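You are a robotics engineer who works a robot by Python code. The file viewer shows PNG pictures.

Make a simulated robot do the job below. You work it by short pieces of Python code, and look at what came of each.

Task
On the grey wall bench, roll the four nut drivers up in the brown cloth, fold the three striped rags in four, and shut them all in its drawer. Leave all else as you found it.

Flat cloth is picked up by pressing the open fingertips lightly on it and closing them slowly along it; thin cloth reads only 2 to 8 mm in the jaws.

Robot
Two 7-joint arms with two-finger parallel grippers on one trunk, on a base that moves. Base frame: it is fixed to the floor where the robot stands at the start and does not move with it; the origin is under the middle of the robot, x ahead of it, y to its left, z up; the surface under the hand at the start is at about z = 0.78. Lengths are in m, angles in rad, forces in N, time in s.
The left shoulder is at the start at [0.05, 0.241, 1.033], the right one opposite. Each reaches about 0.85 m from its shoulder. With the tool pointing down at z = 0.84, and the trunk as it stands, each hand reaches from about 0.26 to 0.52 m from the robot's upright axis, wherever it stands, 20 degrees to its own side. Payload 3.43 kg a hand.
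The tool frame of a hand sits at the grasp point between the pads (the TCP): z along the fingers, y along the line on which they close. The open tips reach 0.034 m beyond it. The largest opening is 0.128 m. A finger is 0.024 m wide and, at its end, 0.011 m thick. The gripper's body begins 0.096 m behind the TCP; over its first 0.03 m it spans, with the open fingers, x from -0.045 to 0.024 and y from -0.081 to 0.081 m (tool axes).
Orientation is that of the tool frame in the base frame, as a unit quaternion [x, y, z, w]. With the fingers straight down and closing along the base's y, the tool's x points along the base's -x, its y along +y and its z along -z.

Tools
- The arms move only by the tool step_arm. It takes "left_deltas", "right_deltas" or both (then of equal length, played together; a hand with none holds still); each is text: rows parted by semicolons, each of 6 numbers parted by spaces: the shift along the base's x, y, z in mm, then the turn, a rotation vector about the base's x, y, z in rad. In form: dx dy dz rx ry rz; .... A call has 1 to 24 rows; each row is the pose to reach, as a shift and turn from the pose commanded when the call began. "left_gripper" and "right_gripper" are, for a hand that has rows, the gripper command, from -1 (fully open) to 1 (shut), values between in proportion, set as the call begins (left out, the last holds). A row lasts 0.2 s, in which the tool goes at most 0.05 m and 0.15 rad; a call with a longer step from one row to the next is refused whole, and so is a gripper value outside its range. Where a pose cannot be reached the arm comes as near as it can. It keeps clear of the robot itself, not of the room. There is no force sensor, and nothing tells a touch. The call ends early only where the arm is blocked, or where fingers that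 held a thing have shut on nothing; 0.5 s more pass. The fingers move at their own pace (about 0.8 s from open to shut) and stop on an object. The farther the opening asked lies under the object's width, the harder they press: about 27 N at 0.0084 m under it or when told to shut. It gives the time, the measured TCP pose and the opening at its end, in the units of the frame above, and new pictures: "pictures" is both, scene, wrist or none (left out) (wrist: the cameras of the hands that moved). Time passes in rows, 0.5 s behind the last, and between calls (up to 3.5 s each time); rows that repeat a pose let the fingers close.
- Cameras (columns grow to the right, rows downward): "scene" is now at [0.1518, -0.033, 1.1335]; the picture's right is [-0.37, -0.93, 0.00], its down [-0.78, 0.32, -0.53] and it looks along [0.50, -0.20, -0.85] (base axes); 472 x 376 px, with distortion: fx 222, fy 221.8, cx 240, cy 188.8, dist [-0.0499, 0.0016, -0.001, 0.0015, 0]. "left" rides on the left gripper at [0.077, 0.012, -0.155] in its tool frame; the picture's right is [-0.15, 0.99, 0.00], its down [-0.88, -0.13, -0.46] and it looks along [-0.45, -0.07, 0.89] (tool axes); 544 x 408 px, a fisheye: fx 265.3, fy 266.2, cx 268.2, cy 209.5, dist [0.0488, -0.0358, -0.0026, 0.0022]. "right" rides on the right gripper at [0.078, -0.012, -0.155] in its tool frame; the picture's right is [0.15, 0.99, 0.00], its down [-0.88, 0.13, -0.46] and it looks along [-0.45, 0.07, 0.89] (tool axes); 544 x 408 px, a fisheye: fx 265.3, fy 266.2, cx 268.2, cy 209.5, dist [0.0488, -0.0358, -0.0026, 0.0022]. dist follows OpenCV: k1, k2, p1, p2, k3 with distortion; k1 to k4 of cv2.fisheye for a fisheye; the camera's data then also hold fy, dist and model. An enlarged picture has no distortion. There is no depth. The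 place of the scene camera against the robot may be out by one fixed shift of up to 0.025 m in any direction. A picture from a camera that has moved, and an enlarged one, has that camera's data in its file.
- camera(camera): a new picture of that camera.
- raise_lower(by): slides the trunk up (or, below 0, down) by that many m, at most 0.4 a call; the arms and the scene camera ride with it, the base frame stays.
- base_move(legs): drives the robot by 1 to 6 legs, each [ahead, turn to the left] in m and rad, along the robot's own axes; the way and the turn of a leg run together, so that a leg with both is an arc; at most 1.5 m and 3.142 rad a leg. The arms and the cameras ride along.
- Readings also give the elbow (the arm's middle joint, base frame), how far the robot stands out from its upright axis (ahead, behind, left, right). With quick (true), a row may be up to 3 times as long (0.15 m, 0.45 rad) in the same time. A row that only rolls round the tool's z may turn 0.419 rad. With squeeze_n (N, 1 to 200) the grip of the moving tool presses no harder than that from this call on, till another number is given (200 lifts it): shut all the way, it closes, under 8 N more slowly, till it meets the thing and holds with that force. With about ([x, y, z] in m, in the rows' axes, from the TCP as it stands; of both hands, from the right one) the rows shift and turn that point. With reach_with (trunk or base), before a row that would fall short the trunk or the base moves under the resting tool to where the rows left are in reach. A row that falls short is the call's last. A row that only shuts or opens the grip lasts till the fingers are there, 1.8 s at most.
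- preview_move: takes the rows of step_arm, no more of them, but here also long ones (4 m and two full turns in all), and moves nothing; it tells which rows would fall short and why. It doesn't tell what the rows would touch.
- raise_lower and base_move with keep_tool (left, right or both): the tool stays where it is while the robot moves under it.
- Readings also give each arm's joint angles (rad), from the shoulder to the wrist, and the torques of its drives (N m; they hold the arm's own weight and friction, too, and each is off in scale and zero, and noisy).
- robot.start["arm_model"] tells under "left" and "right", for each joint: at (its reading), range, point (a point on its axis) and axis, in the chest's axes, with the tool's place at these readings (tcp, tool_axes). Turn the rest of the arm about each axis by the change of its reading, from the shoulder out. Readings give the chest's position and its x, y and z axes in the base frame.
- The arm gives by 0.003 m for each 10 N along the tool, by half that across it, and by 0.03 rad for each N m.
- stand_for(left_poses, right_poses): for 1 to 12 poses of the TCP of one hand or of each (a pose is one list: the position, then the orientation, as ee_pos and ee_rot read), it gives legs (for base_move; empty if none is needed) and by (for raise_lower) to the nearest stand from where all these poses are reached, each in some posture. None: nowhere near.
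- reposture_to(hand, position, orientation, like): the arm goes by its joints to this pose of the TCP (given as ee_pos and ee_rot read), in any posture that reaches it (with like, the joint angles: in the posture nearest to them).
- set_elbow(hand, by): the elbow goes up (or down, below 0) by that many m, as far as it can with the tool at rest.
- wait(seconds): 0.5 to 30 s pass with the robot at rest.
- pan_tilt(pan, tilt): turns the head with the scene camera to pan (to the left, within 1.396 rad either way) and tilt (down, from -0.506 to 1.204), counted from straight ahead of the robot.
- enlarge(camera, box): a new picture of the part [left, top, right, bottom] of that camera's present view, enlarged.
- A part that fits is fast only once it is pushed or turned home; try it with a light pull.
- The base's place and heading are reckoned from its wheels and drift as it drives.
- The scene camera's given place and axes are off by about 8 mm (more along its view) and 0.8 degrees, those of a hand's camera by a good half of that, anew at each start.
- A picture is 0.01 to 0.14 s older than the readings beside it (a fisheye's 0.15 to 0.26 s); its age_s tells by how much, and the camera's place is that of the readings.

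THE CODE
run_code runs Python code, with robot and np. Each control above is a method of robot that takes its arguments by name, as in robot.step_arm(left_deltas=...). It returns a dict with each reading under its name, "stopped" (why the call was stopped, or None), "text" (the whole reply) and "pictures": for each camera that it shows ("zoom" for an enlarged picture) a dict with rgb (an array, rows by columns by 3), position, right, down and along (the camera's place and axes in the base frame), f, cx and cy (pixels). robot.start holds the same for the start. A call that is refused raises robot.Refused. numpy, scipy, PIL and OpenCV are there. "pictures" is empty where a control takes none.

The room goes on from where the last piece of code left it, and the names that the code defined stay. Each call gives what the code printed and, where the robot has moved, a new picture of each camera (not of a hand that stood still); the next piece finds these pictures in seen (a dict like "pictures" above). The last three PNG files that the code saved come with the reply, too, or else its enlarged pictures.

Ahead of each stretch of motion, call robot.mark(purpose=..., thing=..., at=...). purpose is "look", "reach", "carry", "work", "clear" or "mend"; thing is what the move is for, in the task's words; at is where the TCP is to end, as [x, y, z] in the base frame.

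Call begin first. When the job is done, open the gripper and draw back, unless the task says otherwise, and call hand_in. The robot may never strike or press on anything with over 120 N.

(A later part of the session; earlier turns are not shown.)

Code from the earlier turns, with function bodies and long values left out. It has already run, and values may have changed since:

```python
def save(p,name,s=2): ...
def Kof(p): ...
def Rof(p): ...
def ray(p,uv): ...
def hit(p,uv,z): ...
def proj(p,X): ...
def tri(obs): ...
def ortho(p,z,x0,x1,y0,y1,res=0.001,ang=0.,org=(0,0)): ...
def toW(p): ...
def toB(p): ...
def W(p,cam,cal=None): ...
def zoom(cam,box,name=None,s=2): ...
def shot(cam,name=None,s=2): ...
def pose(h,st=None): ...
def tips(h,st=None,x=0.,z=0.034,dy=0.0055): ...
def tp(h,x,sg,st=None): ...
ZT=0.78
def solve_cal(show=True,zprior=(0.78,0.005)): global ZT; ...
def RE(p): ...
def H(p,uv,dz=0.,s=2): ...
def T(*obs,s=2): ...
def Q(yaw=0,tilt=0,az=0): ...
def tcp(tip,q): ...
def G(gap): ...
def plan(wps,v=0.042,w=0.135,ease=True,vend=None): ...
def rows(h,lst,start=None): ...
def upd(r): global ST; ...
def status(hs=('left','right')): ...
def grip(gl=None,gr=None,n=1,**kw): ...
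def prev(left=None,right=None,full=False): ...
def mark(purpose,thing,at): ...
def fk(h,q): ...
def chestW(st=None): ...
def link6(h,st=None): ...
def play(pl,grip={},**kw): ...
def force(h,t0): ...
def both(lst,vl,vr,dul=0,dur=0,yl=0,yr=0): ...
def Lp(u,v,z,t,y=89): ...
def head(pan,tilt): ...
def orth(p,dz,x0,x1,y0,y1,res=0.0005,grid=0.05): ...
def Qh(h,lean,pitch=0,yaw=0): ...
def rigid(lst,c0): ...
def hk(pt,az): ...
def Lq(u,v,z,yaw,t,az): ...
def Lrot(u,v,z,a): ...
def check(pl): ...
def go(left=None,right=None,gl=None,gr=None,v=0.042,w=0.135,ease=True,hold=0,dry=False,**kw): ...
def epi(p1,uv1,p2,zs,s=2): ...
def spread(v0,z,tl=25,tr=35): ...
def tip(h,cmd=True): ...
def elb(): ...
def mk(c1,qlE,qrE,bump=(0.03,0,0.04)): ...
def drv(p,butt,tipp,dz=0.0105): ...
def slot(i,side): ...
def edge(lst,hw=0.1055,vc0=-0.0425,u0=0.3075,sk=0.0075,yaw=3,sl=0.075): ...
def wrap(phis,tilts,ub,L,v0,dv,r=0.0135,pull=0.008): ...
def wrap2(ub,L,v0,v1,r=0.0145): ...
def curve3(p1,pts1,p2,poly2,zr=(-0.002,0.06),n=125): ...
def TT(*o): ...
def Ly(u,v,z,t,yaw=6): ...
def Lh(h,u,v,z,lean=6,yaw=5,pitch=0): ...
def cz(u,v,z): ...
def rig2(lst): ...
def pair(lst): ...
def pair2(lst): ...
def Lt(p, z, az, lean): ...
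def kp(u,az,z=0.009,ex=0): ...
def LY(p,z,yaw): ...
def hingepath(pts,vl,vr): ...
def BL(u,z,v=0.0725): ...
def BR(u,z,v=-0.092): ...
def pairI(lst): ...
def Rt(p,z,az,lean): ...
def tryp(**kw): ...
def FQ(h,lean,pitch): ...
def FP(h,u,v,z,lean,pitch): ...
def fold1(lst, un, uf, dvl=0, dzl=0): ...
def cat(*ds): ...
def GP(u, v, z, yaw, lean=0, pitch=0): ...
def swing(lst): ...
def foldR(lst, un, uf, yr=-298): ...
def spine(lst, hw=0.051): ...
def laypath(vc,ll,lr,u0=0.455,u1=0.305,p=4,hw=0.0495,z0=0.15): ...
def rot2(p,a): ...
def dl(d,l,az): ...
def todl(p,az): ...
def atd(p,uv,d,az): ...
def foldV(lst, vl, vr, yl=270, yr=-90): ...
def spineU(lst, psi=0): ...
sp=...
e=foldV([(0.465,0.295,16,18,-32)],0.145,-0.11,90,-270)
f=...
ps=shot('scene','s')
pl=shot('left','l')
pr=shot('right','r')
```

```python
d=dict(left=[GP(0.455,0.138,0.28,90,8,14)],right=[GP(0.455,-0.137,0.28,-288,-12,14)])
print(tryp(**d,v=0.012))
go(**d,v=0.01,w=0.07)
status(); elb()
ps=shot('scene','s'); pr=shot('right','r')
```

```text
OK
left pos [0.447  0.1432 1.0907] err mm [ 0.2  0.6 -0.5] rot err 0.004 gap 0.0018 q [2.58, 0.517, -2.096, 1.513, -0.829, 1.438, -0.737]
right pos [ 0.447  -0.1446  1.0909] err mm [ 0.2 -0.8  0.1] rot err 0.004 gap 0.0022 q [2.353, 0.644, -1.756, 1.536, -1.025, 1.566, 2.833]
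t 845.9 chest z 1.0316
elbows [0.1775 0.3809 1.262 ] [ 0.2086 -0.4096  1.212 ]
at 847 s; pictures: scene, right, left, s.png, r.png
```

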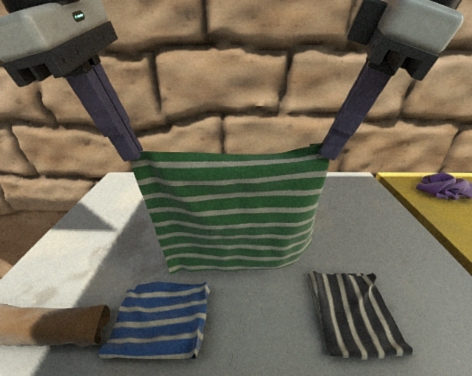

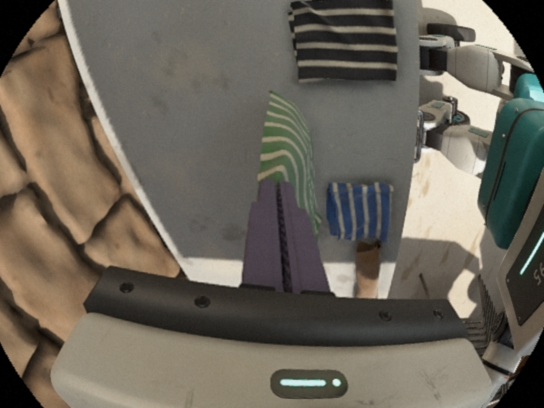

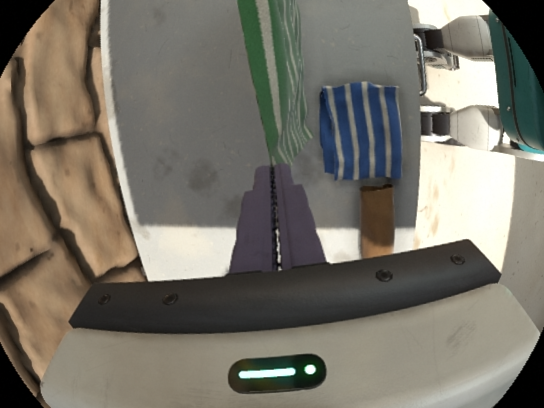

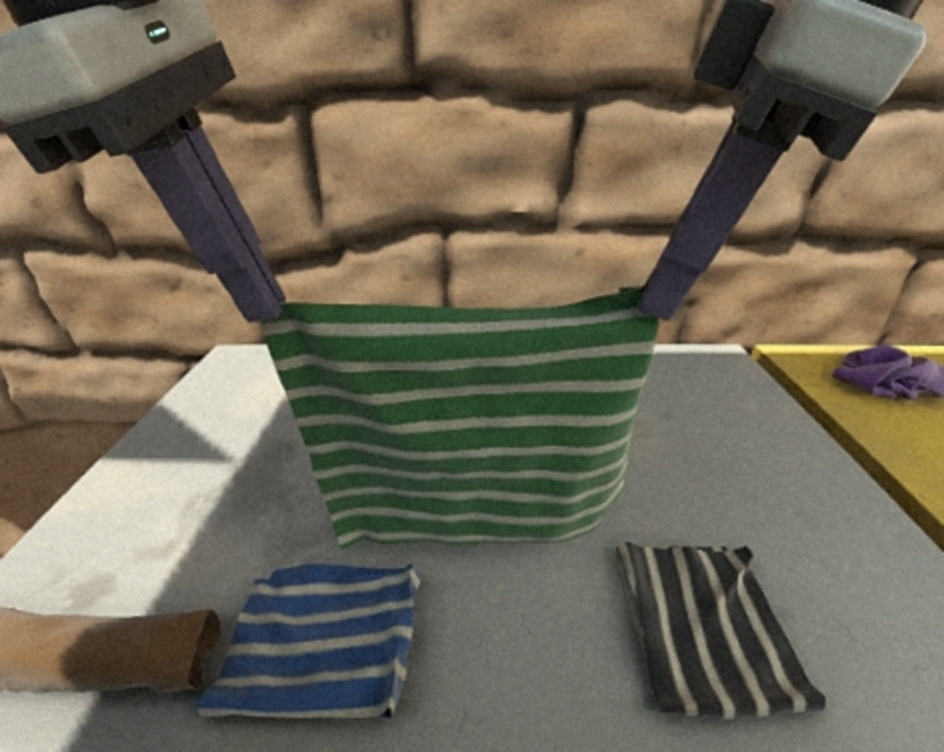

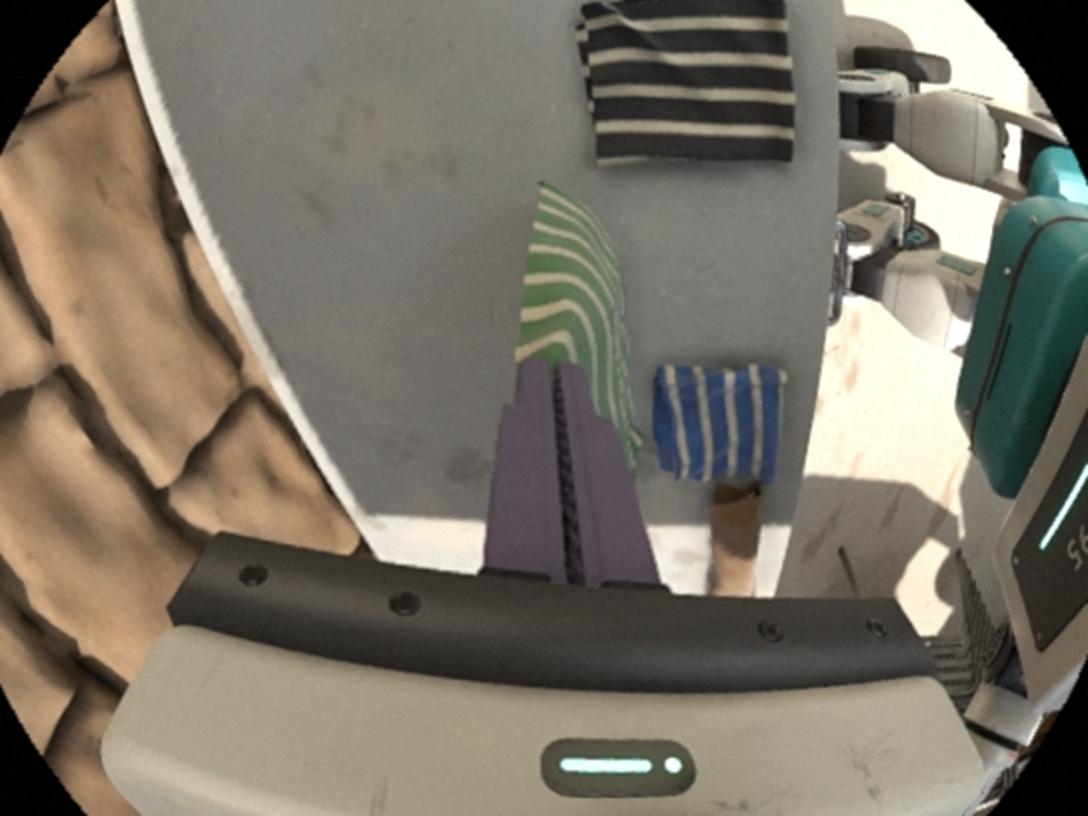

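```python
def gf(lst,hw=0.1375):
    # (u,vc,z,pitch,leanL,leanR,yr)
    return dict(left=[GP(u,vc+hw,z,90,ll,p) for u,vc,z,p,ll,lr,yr in lst],right=[GP(u,vc-hw,z,yr,lr,p) for u,vc,z,p,ll,lr,yr in lst])
f=gf([(0.458,0.005,0.258,14,8,-12,-288),(0.49,0.028,0.235,18,7,-12,-286),(0.57,0.04,0.182,28,6,-12,-284),(0.655,0.042,0.13,36,5,-12,-282)])
print(tryp(**f,v=0.02))
```

```text
OK
at 847 s; pictures: scene
```

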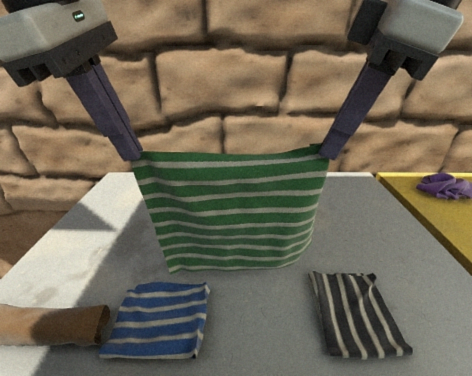

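```python
f=gf([(0.458,0.005,0.258,14,8,-12,-288),(0.49,0.028,0.235,18,7,-12,-286),(0.57,0.04,0.182,27,6,-12,-284),(0.655,0.042,0.13,33,5,-12,-282)])
s=tryp(**f,v=0.02);print(s)
if s!='OK': f=gf([(0.458,0.005,0.258,14,8,-12,-288),(0.49,0.028,0.235,18,7,-12,-286),(0.57,0.04,0.182,28,6,-12,-284),(0.655,0.042,0.13,36,5,-12,-282)])
go(**f,v=0.02)
head(0,0.8)
status(); elb()
ps=shot('scene','s'); z1=zoom('scene',[120,60,320,220],'z1'); pr=shot('right','r'); pl=shot('left')
```

```text
OK
left pos [0.6362 0.1828 0.9368] err mm [-0.3  0.8 -0.2] rot err 0.006 gap 0.0018 q [2.131, 0.487, -2.162, 1.358, -1.375, 0.929, -0.728]
right pos [ 0.6362 -0.1025  0.936 ] err mm [-0.3 -1.1 -0.5] rot err 0.003 gap 0.0022 q [1.997, 0.424, -1.944, 1.332, -1.497, 0.97, 2.78]
t 851.3 chest z 1.0317
elbows [0.2653 0.3732 1.172 ] [ 0.2888 -0.35    1.145 ]
at 851 s; pictures: scene, right, left, s.png, z1.png, r.png
```

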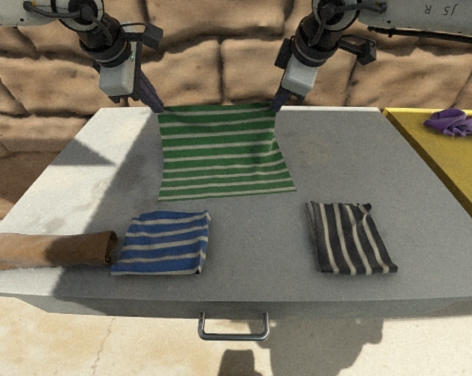

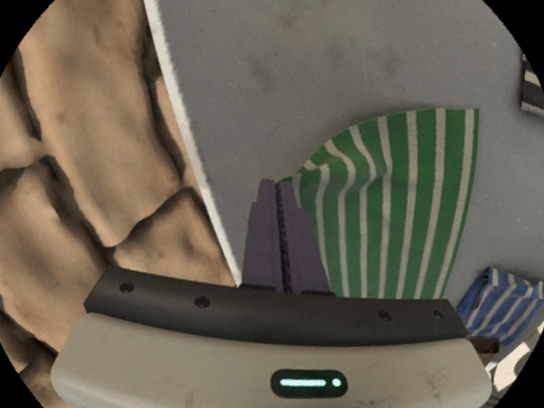

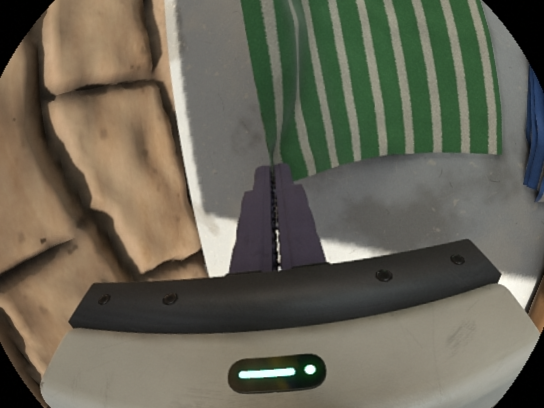

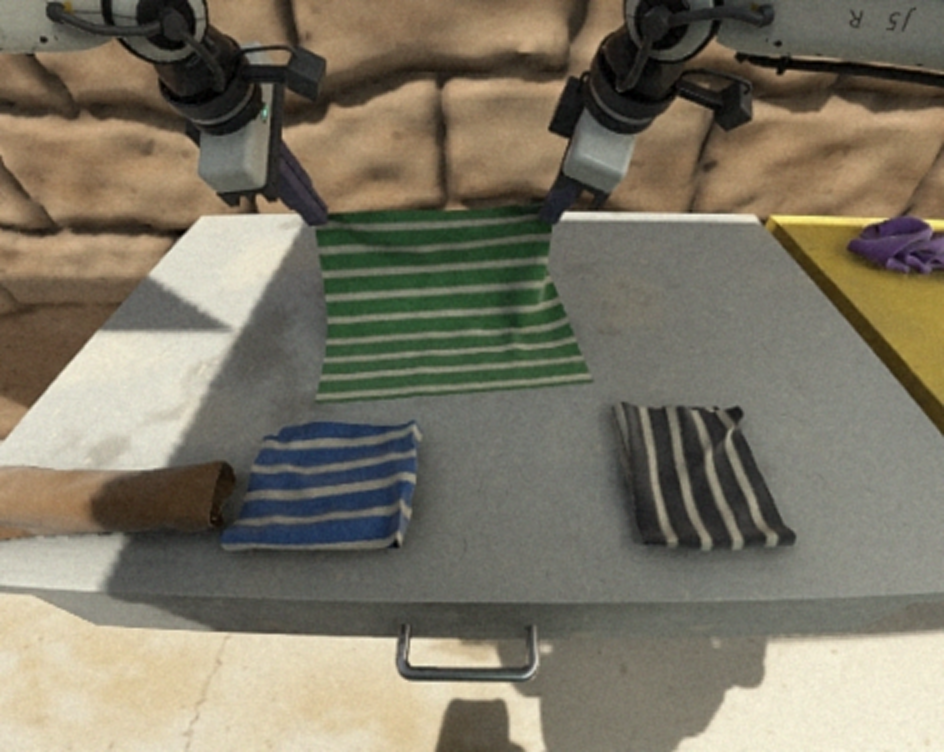

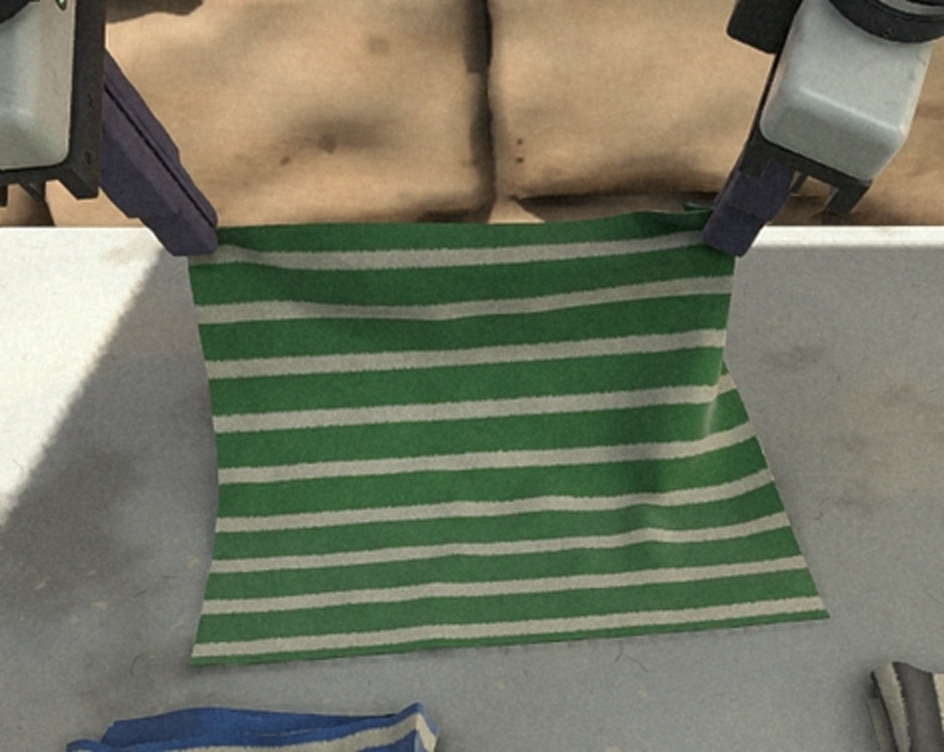

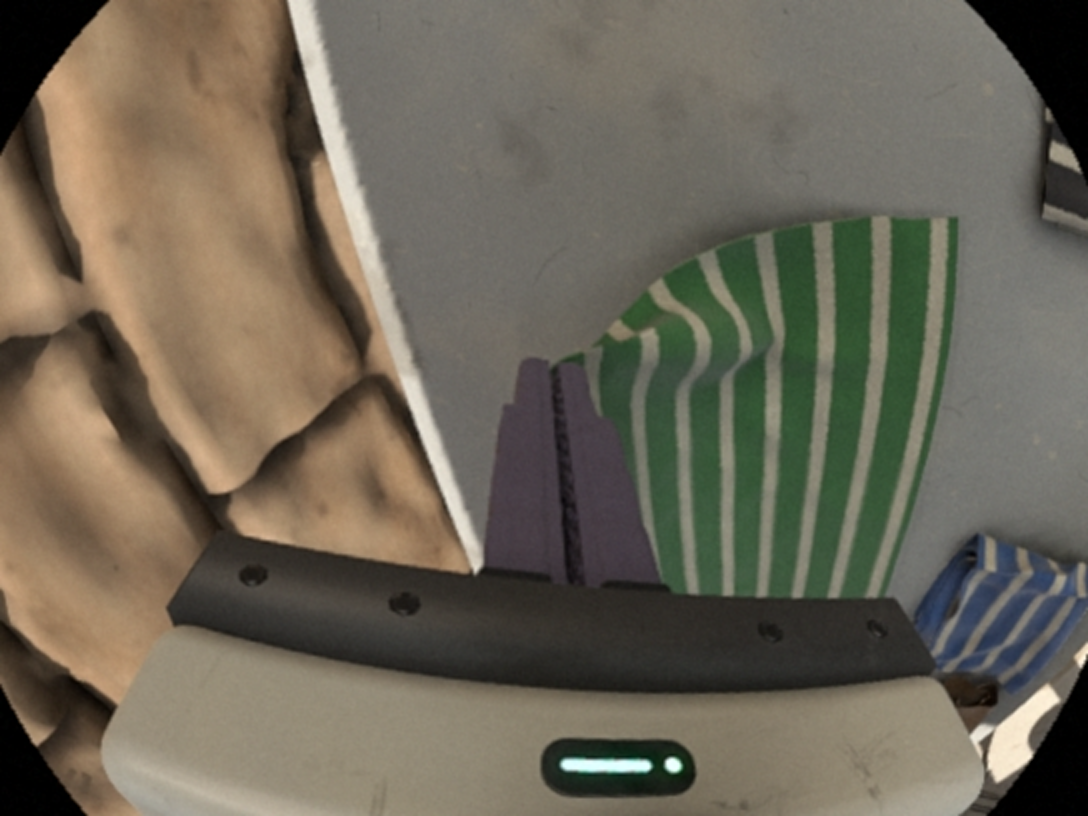

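```python
cl=H(z1,(191,665),0.002)[0];cr=H(z1,(829,616),0.002)[0];print(cl,cr,np.linalg.norm(cl-cr),np.degrees(np.arctan2(*(cl-cr)[1::-1])))
print(H(pl,(1003,308),0.002),H(pr,(957,217),0.002))
for uv in ((193,651),(203,607),(212,567)): print(H(z1,uv,0.002))
for uv in ((820,604),(803,562),(787,519)): print(H(z1,uv,0.002))
```

```text
[0.4705 0.1705 0.7806] [ 0.5009 -0.1439  0.7806] 0.31583640124703155 95.50845985481064
[[0.4686 0.1722 0.7806]] [[ 0.5014 -0.1447  0.7806]]
[[0.4796 0.1718 0.7806]]
[[0.5095 0.1743 0.7806]]
[[0.5389 0.1769 0.7806]]
[[ 0.5093 -0.1408  0.7806]]
[[ 0.5403 -0.1372  0.7806]]
[[ 0.5748 -0.1339  0.7806]]
at 851 s; pictures: none, as the robot has not moved
```

```python
a=np.array([np.cos(np.radians(5.5)),np.sin(np.radians(5.5))])
FL=np.array([0.4765,0.168])+0.119*a; FR=np.array([0.512,-0.1045])+0.111*a
arc=[(0.25,1.04,30),(-0.15,0.98,27),(-0.55,0.80,26),(-0.85,0.47,27),(-1,0.10,28)]
L=[GP(*(FL+s*0.119*a),0.119*z+0.0005,95,4,p) for s,z,p in arc]
Rr=[GP(*(FR+s*0.111*a),0.111*z+0.002,-277,-14,p) for s,z,p in arc]
print([round(np.linalg.norm(l[0]-r[0]),3) for l,r in zip(L,Rr)])
print(tryp(left=L,right=Rr,v=0.018))
go(left=L,right=Rr,v=0.018)
status(); elb()
ps=shot('scene','s'); pl=shot('left','l'); pr=shot('right','r')
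```

```text
[np.float64(0.284), np.float64(0.284), np.float64(0.284), np.float64(0.284), np.float64(0.284)]
OK
left pos [0.4605 0.1705 0.8206] err mm [-0.1  0.4 -0.3] rot err 0.004 gap 0.0018 q [2.084, 0.74, -2.178, 2.114, -1.874, 1.0, -0.009]
right pos [ 0.4961 -0.1132  0.8206] err mm [ 0.  -1.4 -0.2] rot err 0.002 gap 0.0022 q [1.436, 0.75, -1.438, 1.965, -2.037, 1.267, 3.007]
t 854.6 chest z 1.0312
elbows [0.2353 0.4398 1.139 ] [ 0.2597 -0.4359  1.002 ]
at 855 s; pictures: scene, right, left, s.png, l.png, r.png
```

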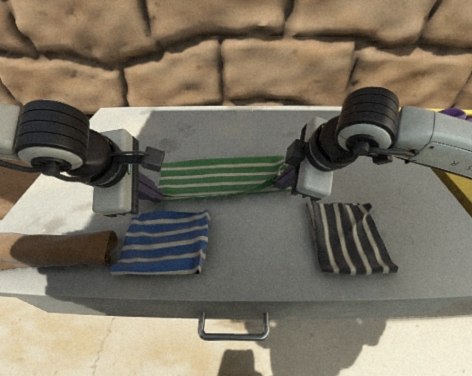

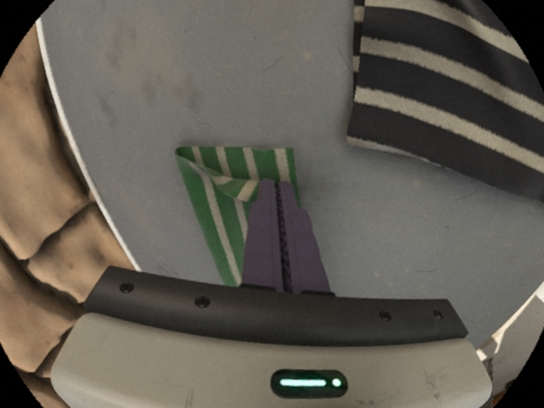

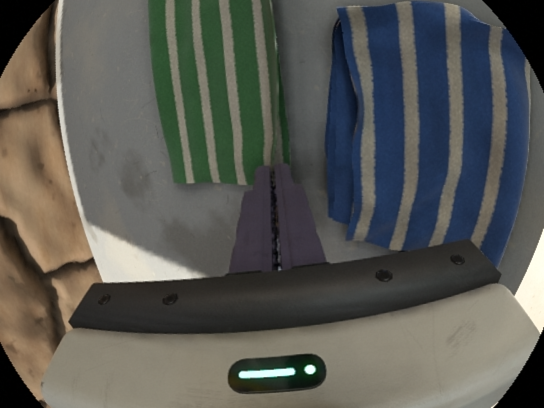

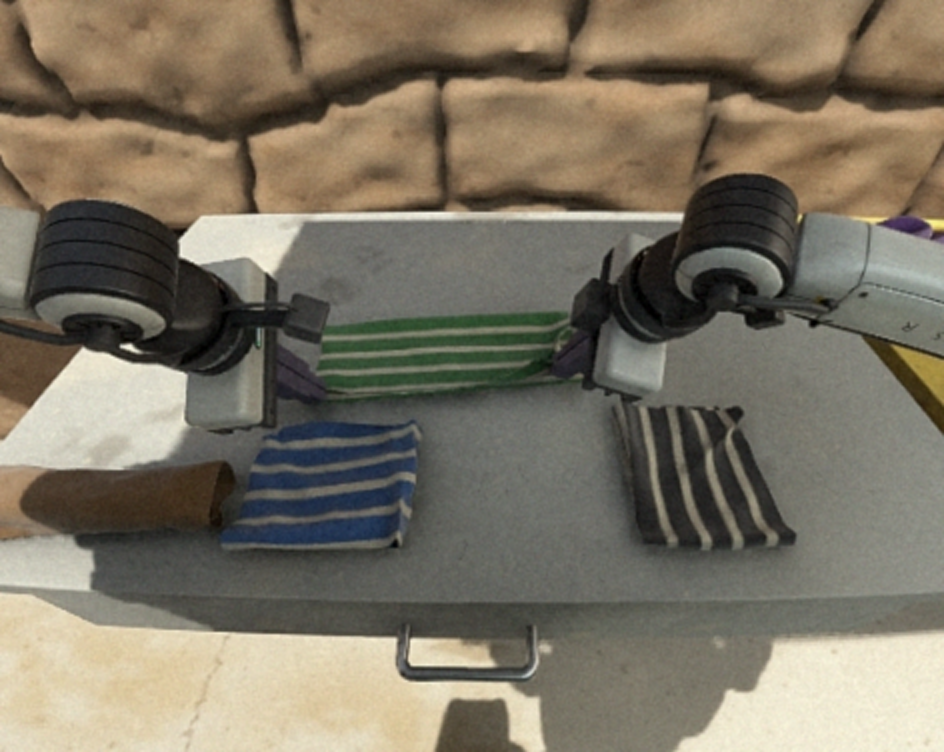

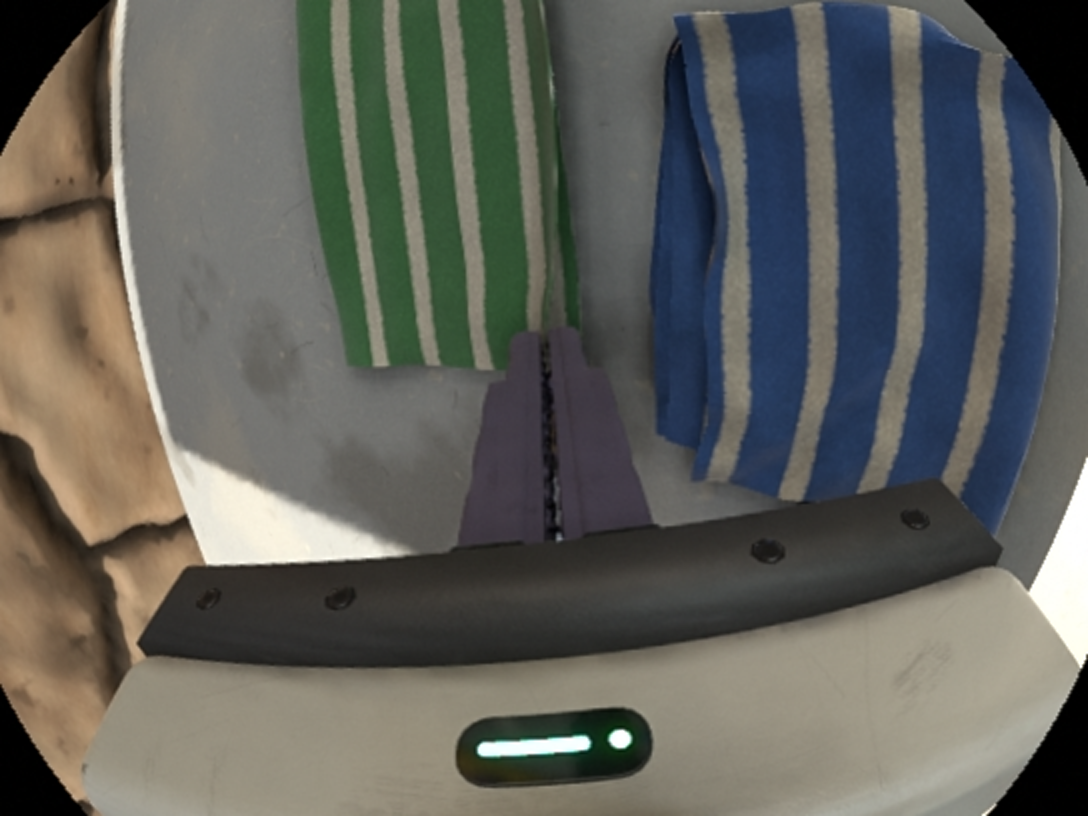

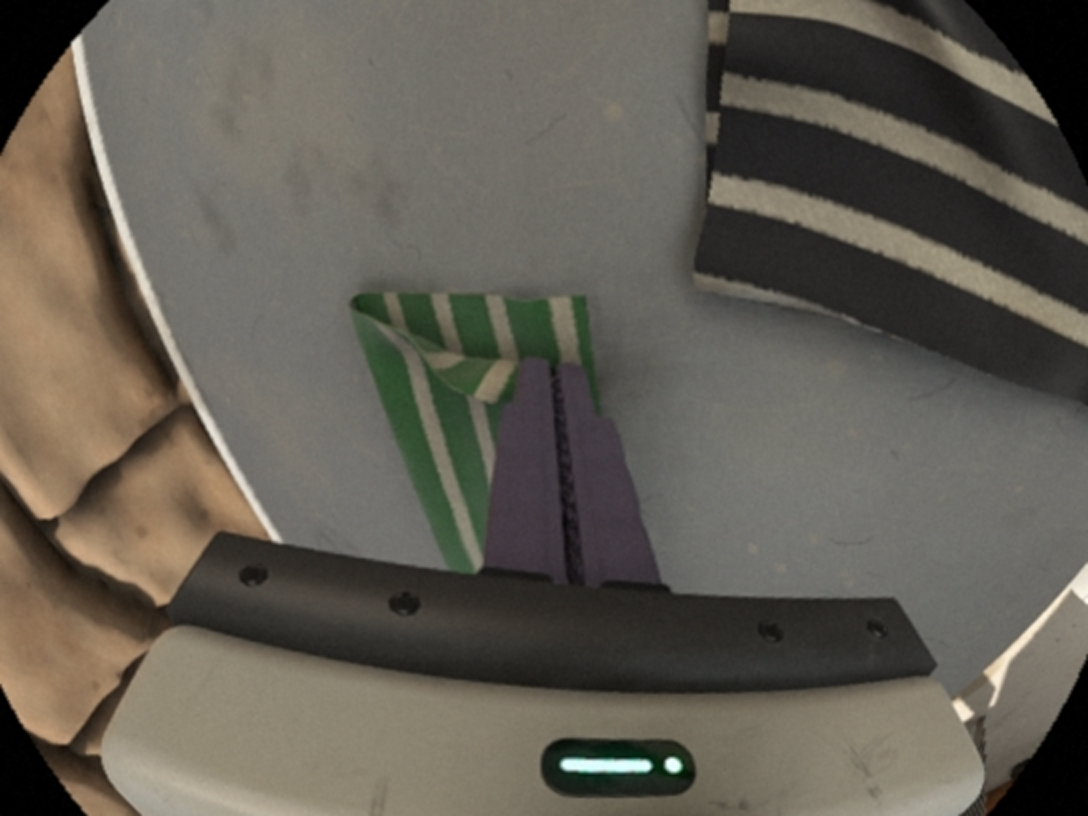

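```python
mark('clear','green striped rag',(0.45,0.03,ZT+0.10))
L=[GP(0.464,0.168,0.024,95,4,28),GP(0.455,0.16,0.065,100,3,18)]
Rr=[GP(0.496,-0.112,0.026,-274,-12,27),GP(0.485,-0.125,0.065,-258,-6,15)]
print(tryp(left=L,right=Rr,v=0.02))
grip(gl=0.014,gr=0.016,n=3)
go(left=L,right=Rr,v=[0.009,0.02])
status(); elb()
ps=shot('scene','s'); z1=zoom('scene',[140,120,320,230],'z1'); zr=zoom('right',[150,100,350,300],'zr')
```

```text
OK
left pos [0.444  0.1624 0.8753] err mm [-0.5  0.7 -0.6] rot err 0.003 gap 0.0137 q [2.169, 0.712, -2.058, 2.002, -1.477, 1.164, -0.166]
right pos [ 0.4759 -0.1296  0.8761] err mm [-0.3 -1.1 -0.1] rot err 0.004 gap 0.0162 q [1.618, 0.667, -1.403, 1.812, -1.688, 1.548, 2.515]
t 857.7 chest z 1.0312
elbows [0.2298 0.4321 1.162 ] [ 0.2772 -0.4155  1.047 ]
at 858 s; pictures: scene, right, left, s.png, z1.png, zr.png
```

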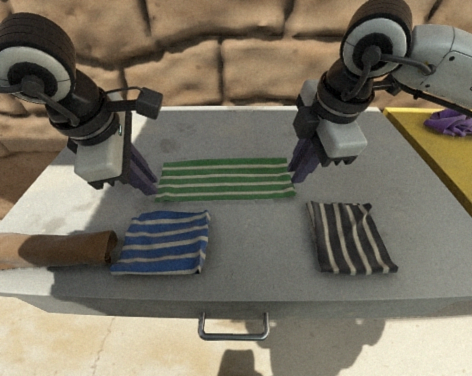

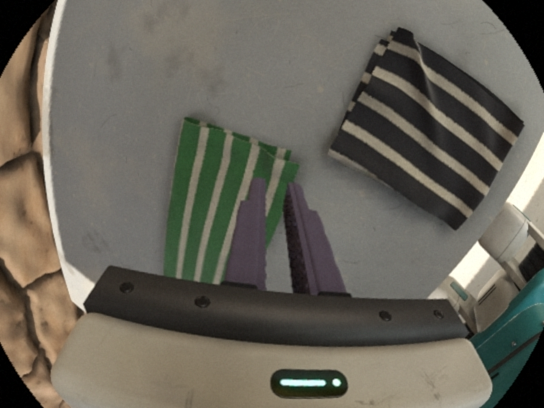

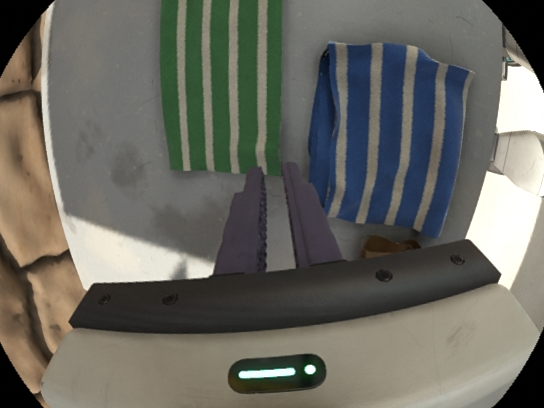

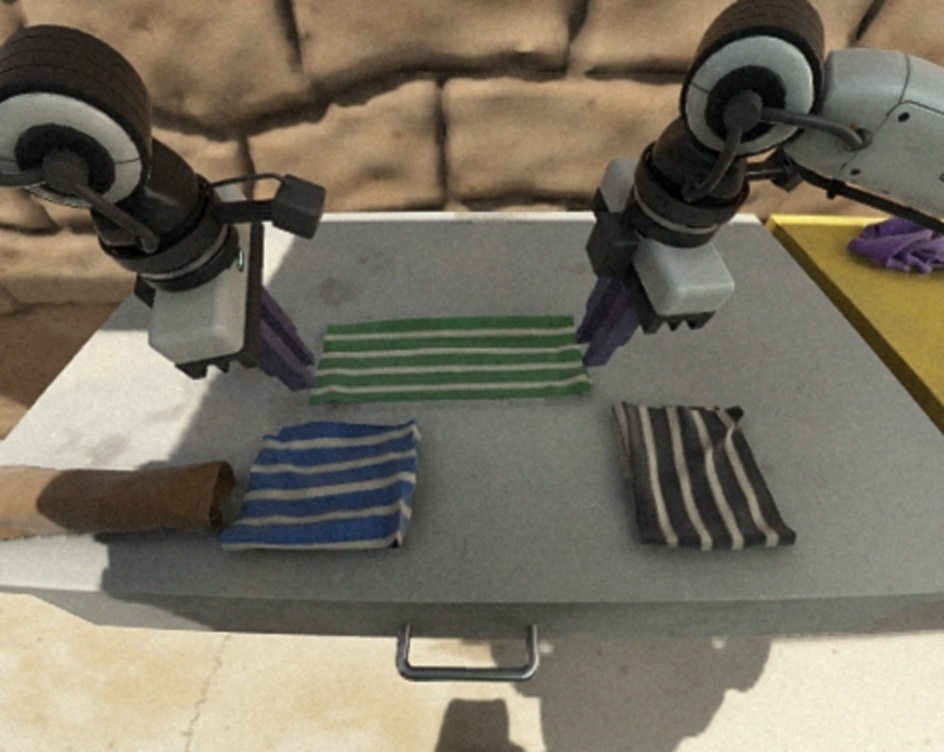

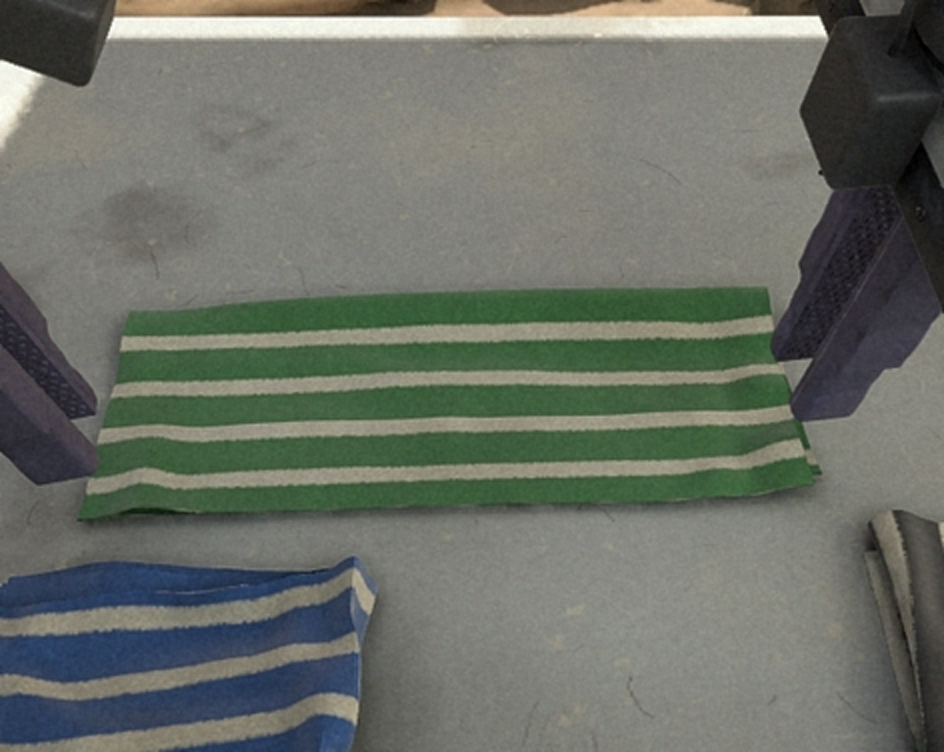

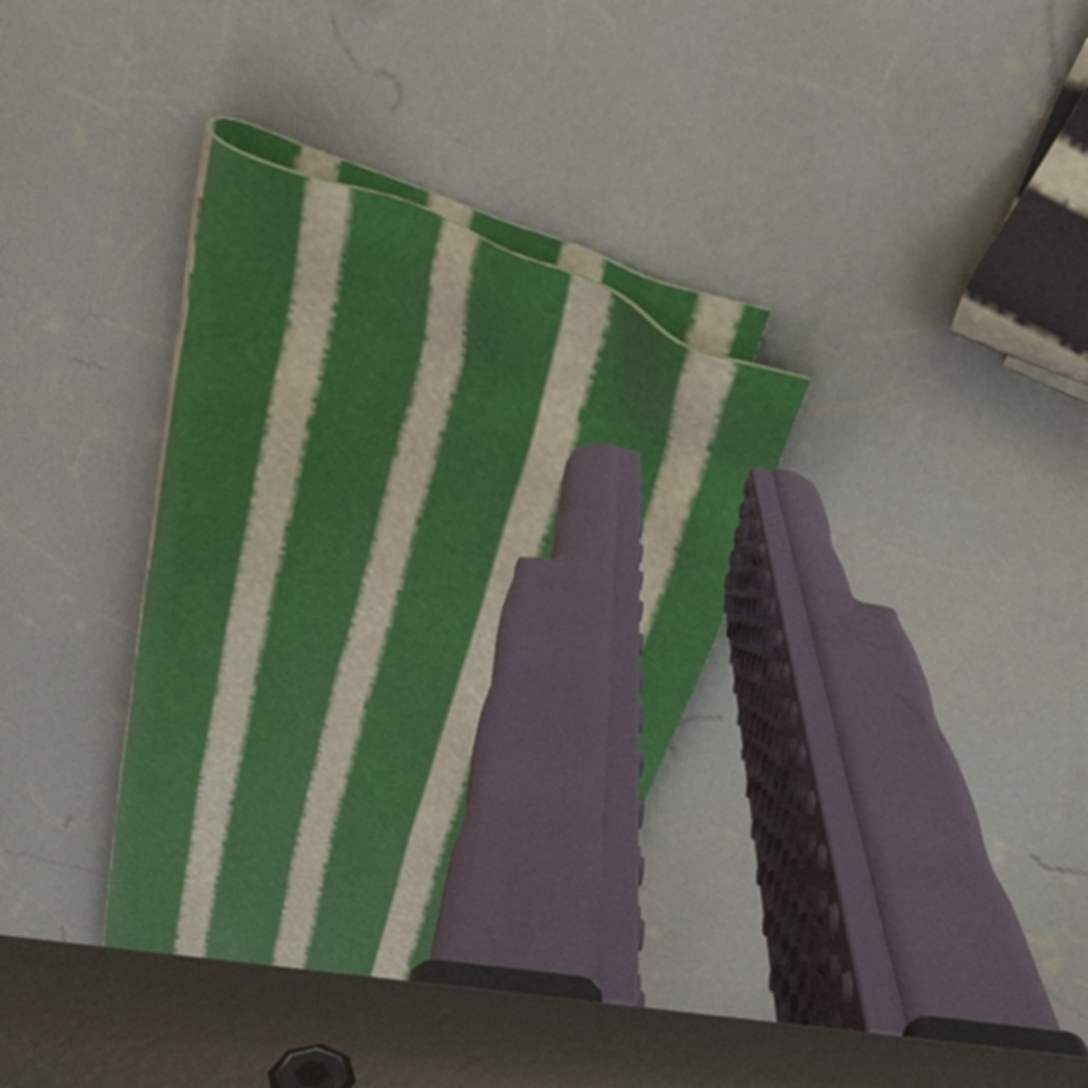

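```python
P=[H(z1,uv,z)[0][:2] for uv,z in (((78,520),0.003),((816,480),0.003),((768,287),0.008),((131,311),0.008),((450,507),0.003),((450,293),0.008))]
print(np.round(P,4),(P[0]+P[1])/2,(P[2]+P[3])/2)
def spineN(lst):
    # (uc,vc,z,lean,pitchL,pitchR,hw,psi): left near, right far; closing along v
    L=[];Rr=[]
    for uc,vc,z,ln,pL,pR,hw,a in lst:
        ll,lr=(ln if isinstance(ln,tuple) else (ln,ln)); o=rot2((hw,0),a)
        L.append(GP(uc-o[0],vc-o[1],z,a,ll,pL)); Rr.append(GP(uc+o[0],vc+o[1],z,-180+a,lr,pR))
    return dict(left=L,right=Rr)
app=dict(left=[GP(0.46,0.09,0.07,40,0,15)],right=[GP(0.57,-0.07,0.07,-210,-3,12)])
for pL,pR in ((6,0),(10,4),(14,8),(18,12),(22,16)):
    print(pL,pR,tryp(**cat(app,spineN([(0.543,0.021,0.03,0,pL,pR,0.05,5),(0.543,0.021,0.004,0,pL,pR,0.05,5)])),v=0.04)[:130])
```

```text
[[ 0.4662  0.1769]
 [ 0.4868 -0.1392]
 [ 0.6149 -0.1365]
 [ 0.5986  0.1843]
 [ 0.4724  0.0195]
 [ 0.6115  0.0254]] [0.4765 0.0188] [0.6068 0.0239]
6 0 left hand would fall short: row 14, 15 (row 14: the arm would meet the other arm; short by 0.01 m and 0.052 rad; another posture o
10 4 left hand would fall short: row 14, 15 (row 14: the arm would meet the other arm; short by 0.018 m and 0.087 rad; another posture 
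14 8 OK
18 12 OK
22 16 OK
at 858 s; pictures: scene
```

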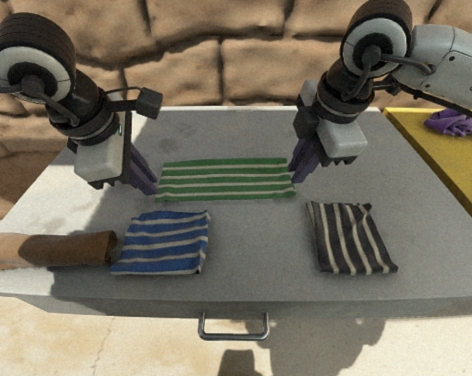

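```python
pin=spineN([(0.544,0.0215,0.028,0,14,8,0.052,2)])
lay=spineN([(0.544,0.0215,0.168,0,20,14,0.052,2),(0.38,-0.135,0.165,12,8,2,0.052,0),(0.37,0.0,0.012,20,3,-3,0.052,0)])
print(tryp(**cat(app,pin,lay),v=0.07,w=0.2)[:300])
mark('reach','green striped rag',(0.538,0.0215,ZT+0.037))
go(**cat(app,pin),gl=0.044,gr=0.044,v=0.035)
status(); elb()
pl=shot('left','l'); pr=shot('right','r')
```

```text
OK
left pos [0.4836 0.0203 0.8391] err mm [-0.2  0.6 -0.5] rot err 0.005 gap 0.0439 q [1.939, 0.204, -1.934, 1.543, -1.428, 1.243, -1.819]
right pos [0.5905 0.0231 0.8397] err mm [-0.7 -0.2 -0.5] rot err 0.002 gap 0.0443 q [1.63, -0.188, -1.515, 0.536, -1.67, 1.541, 0.691]
t 861.1 chest z 1.0327
elbows [0.3098 0.2878 1.137 ] [ 0.3211 -0.1607  1.052 ]
at 861 s; pictures: scene, right, left, l.png, r.png
```

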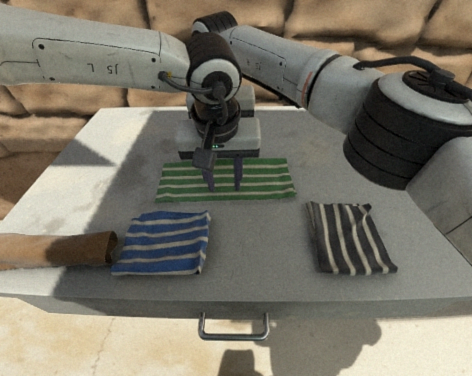

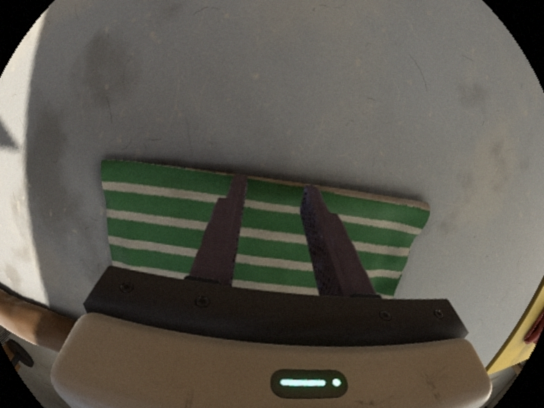

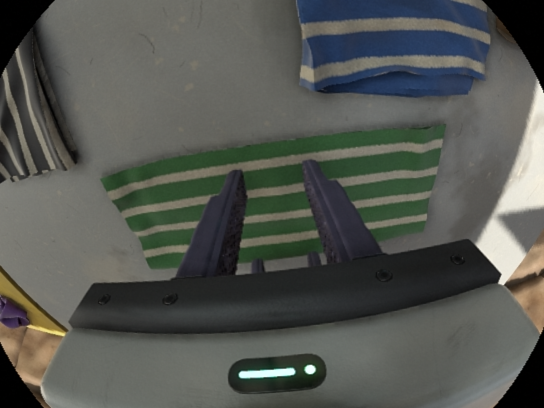

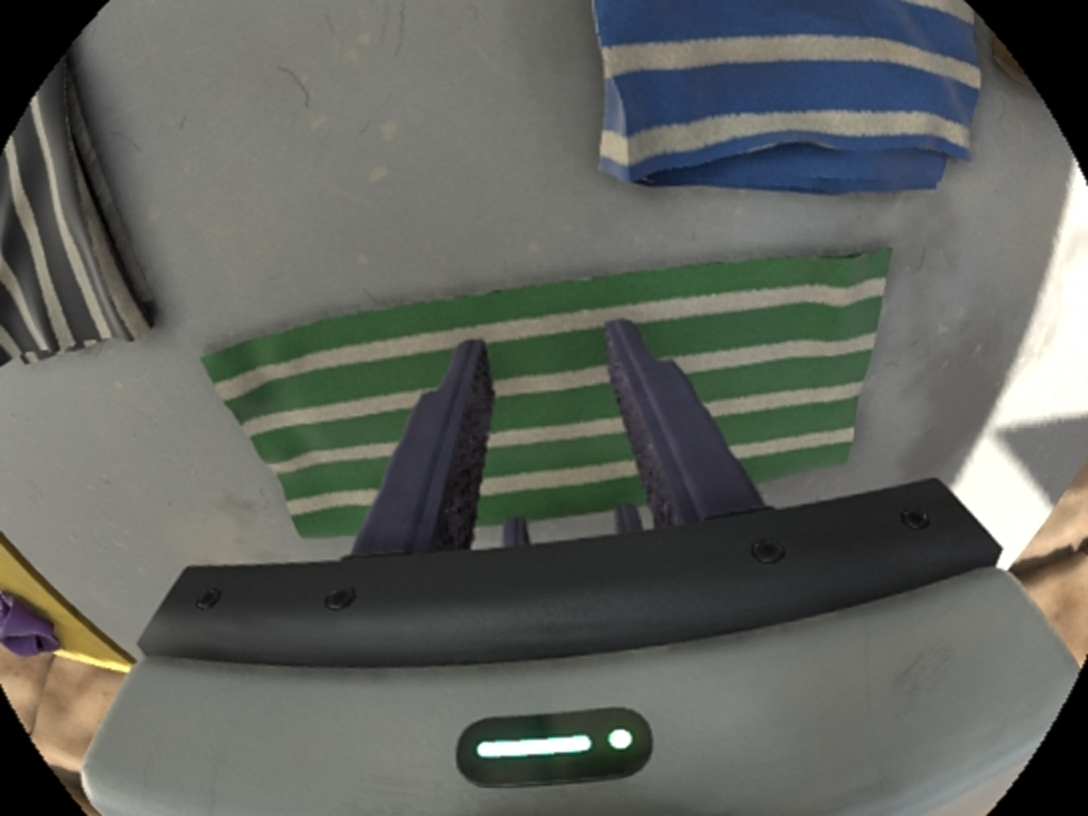

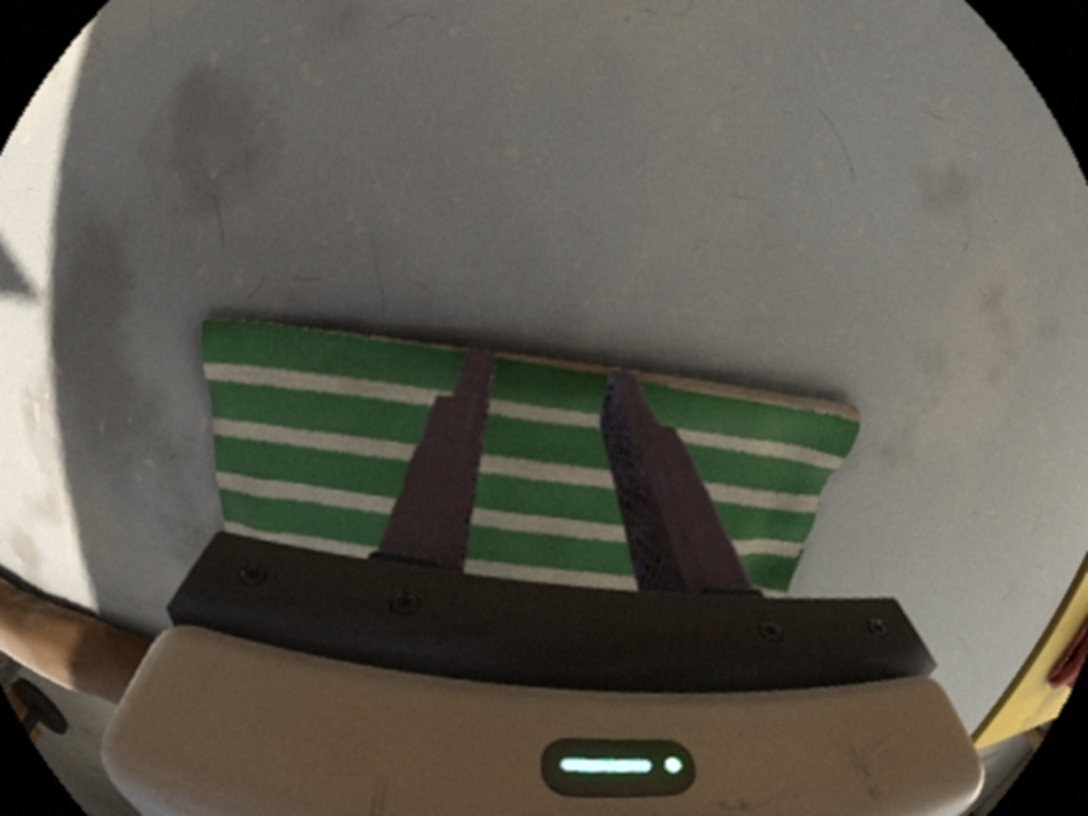

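```python
A=[H(pl,uv,0.003)[0][:2] for uv in ((202,359),(891,250),(545,283))];B=[H(pr,uv,0.005)[0][:2] for uv in ((204,321),(858,412),(548,358))]
print(np.round(A,4),np.round(B,4))
def p2(zl,zr_):
    return dict(left=[GP(0.492,0.0195,zl,2,0,14)],right=[GP(0.596,0.0232,zr_,-178,0,8)])
go(**cat(p2(0.012,0.011),p2(0.0052,0.0042)),v=[0.014,0.006])
status()
mark('work','green striped rag',(0.538,0.0215,ZT+0.037))
grip(gl=0,gr=0,squeeze_n=12,n=8)
status()
pl=shot('left','l'); pr=shot('right','r')
```

```text
[[ 0.4836 -0.1422]
 [ 0.4665  0.1759]
 [ 0.4729  0.0219]] [[ 0.5962  0.185 ]
 [ 0.6082 -0.1376]
 [ 0.6039  0.0237]]
left pos [0.4841 0.02   0.8189] err mm [0.3 0.5 2.1] rot err 0.004 gap 0.0439 q [1.906, 0.197, -1.955, 1.546, -1.464, 1.211, -1.798]
right pos [0.591  0.0226 0.8173] err mm [-0.2 -0.6  0.9] rot err 0.003 gap 0.0443 q [1.592, -0.18, -1.531, 0.553, -1.684, 1.503, 0.702]
t 862.2 chest z 1.0329
left pos [0.4841 0.02   0.8189] err mm [0.3 0.5 2.1] rot err 0.003 gap 0.0025 q [1.904, 0.201, -1.955, 1.548, -1.47, 1.21, -1.796]
right pos [0.5907 0.0221 0.8187] err mm [-0.6 -1.1  2.3] rot err 0.002 gap 0.0065 q [1.593, -0.18, -1.531, 0.557, -1.684, 1.504, 0.703]
t 866.1 chest z 1.0327
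at 866 s; pictures: scene, right, left, l.png, r.png
```

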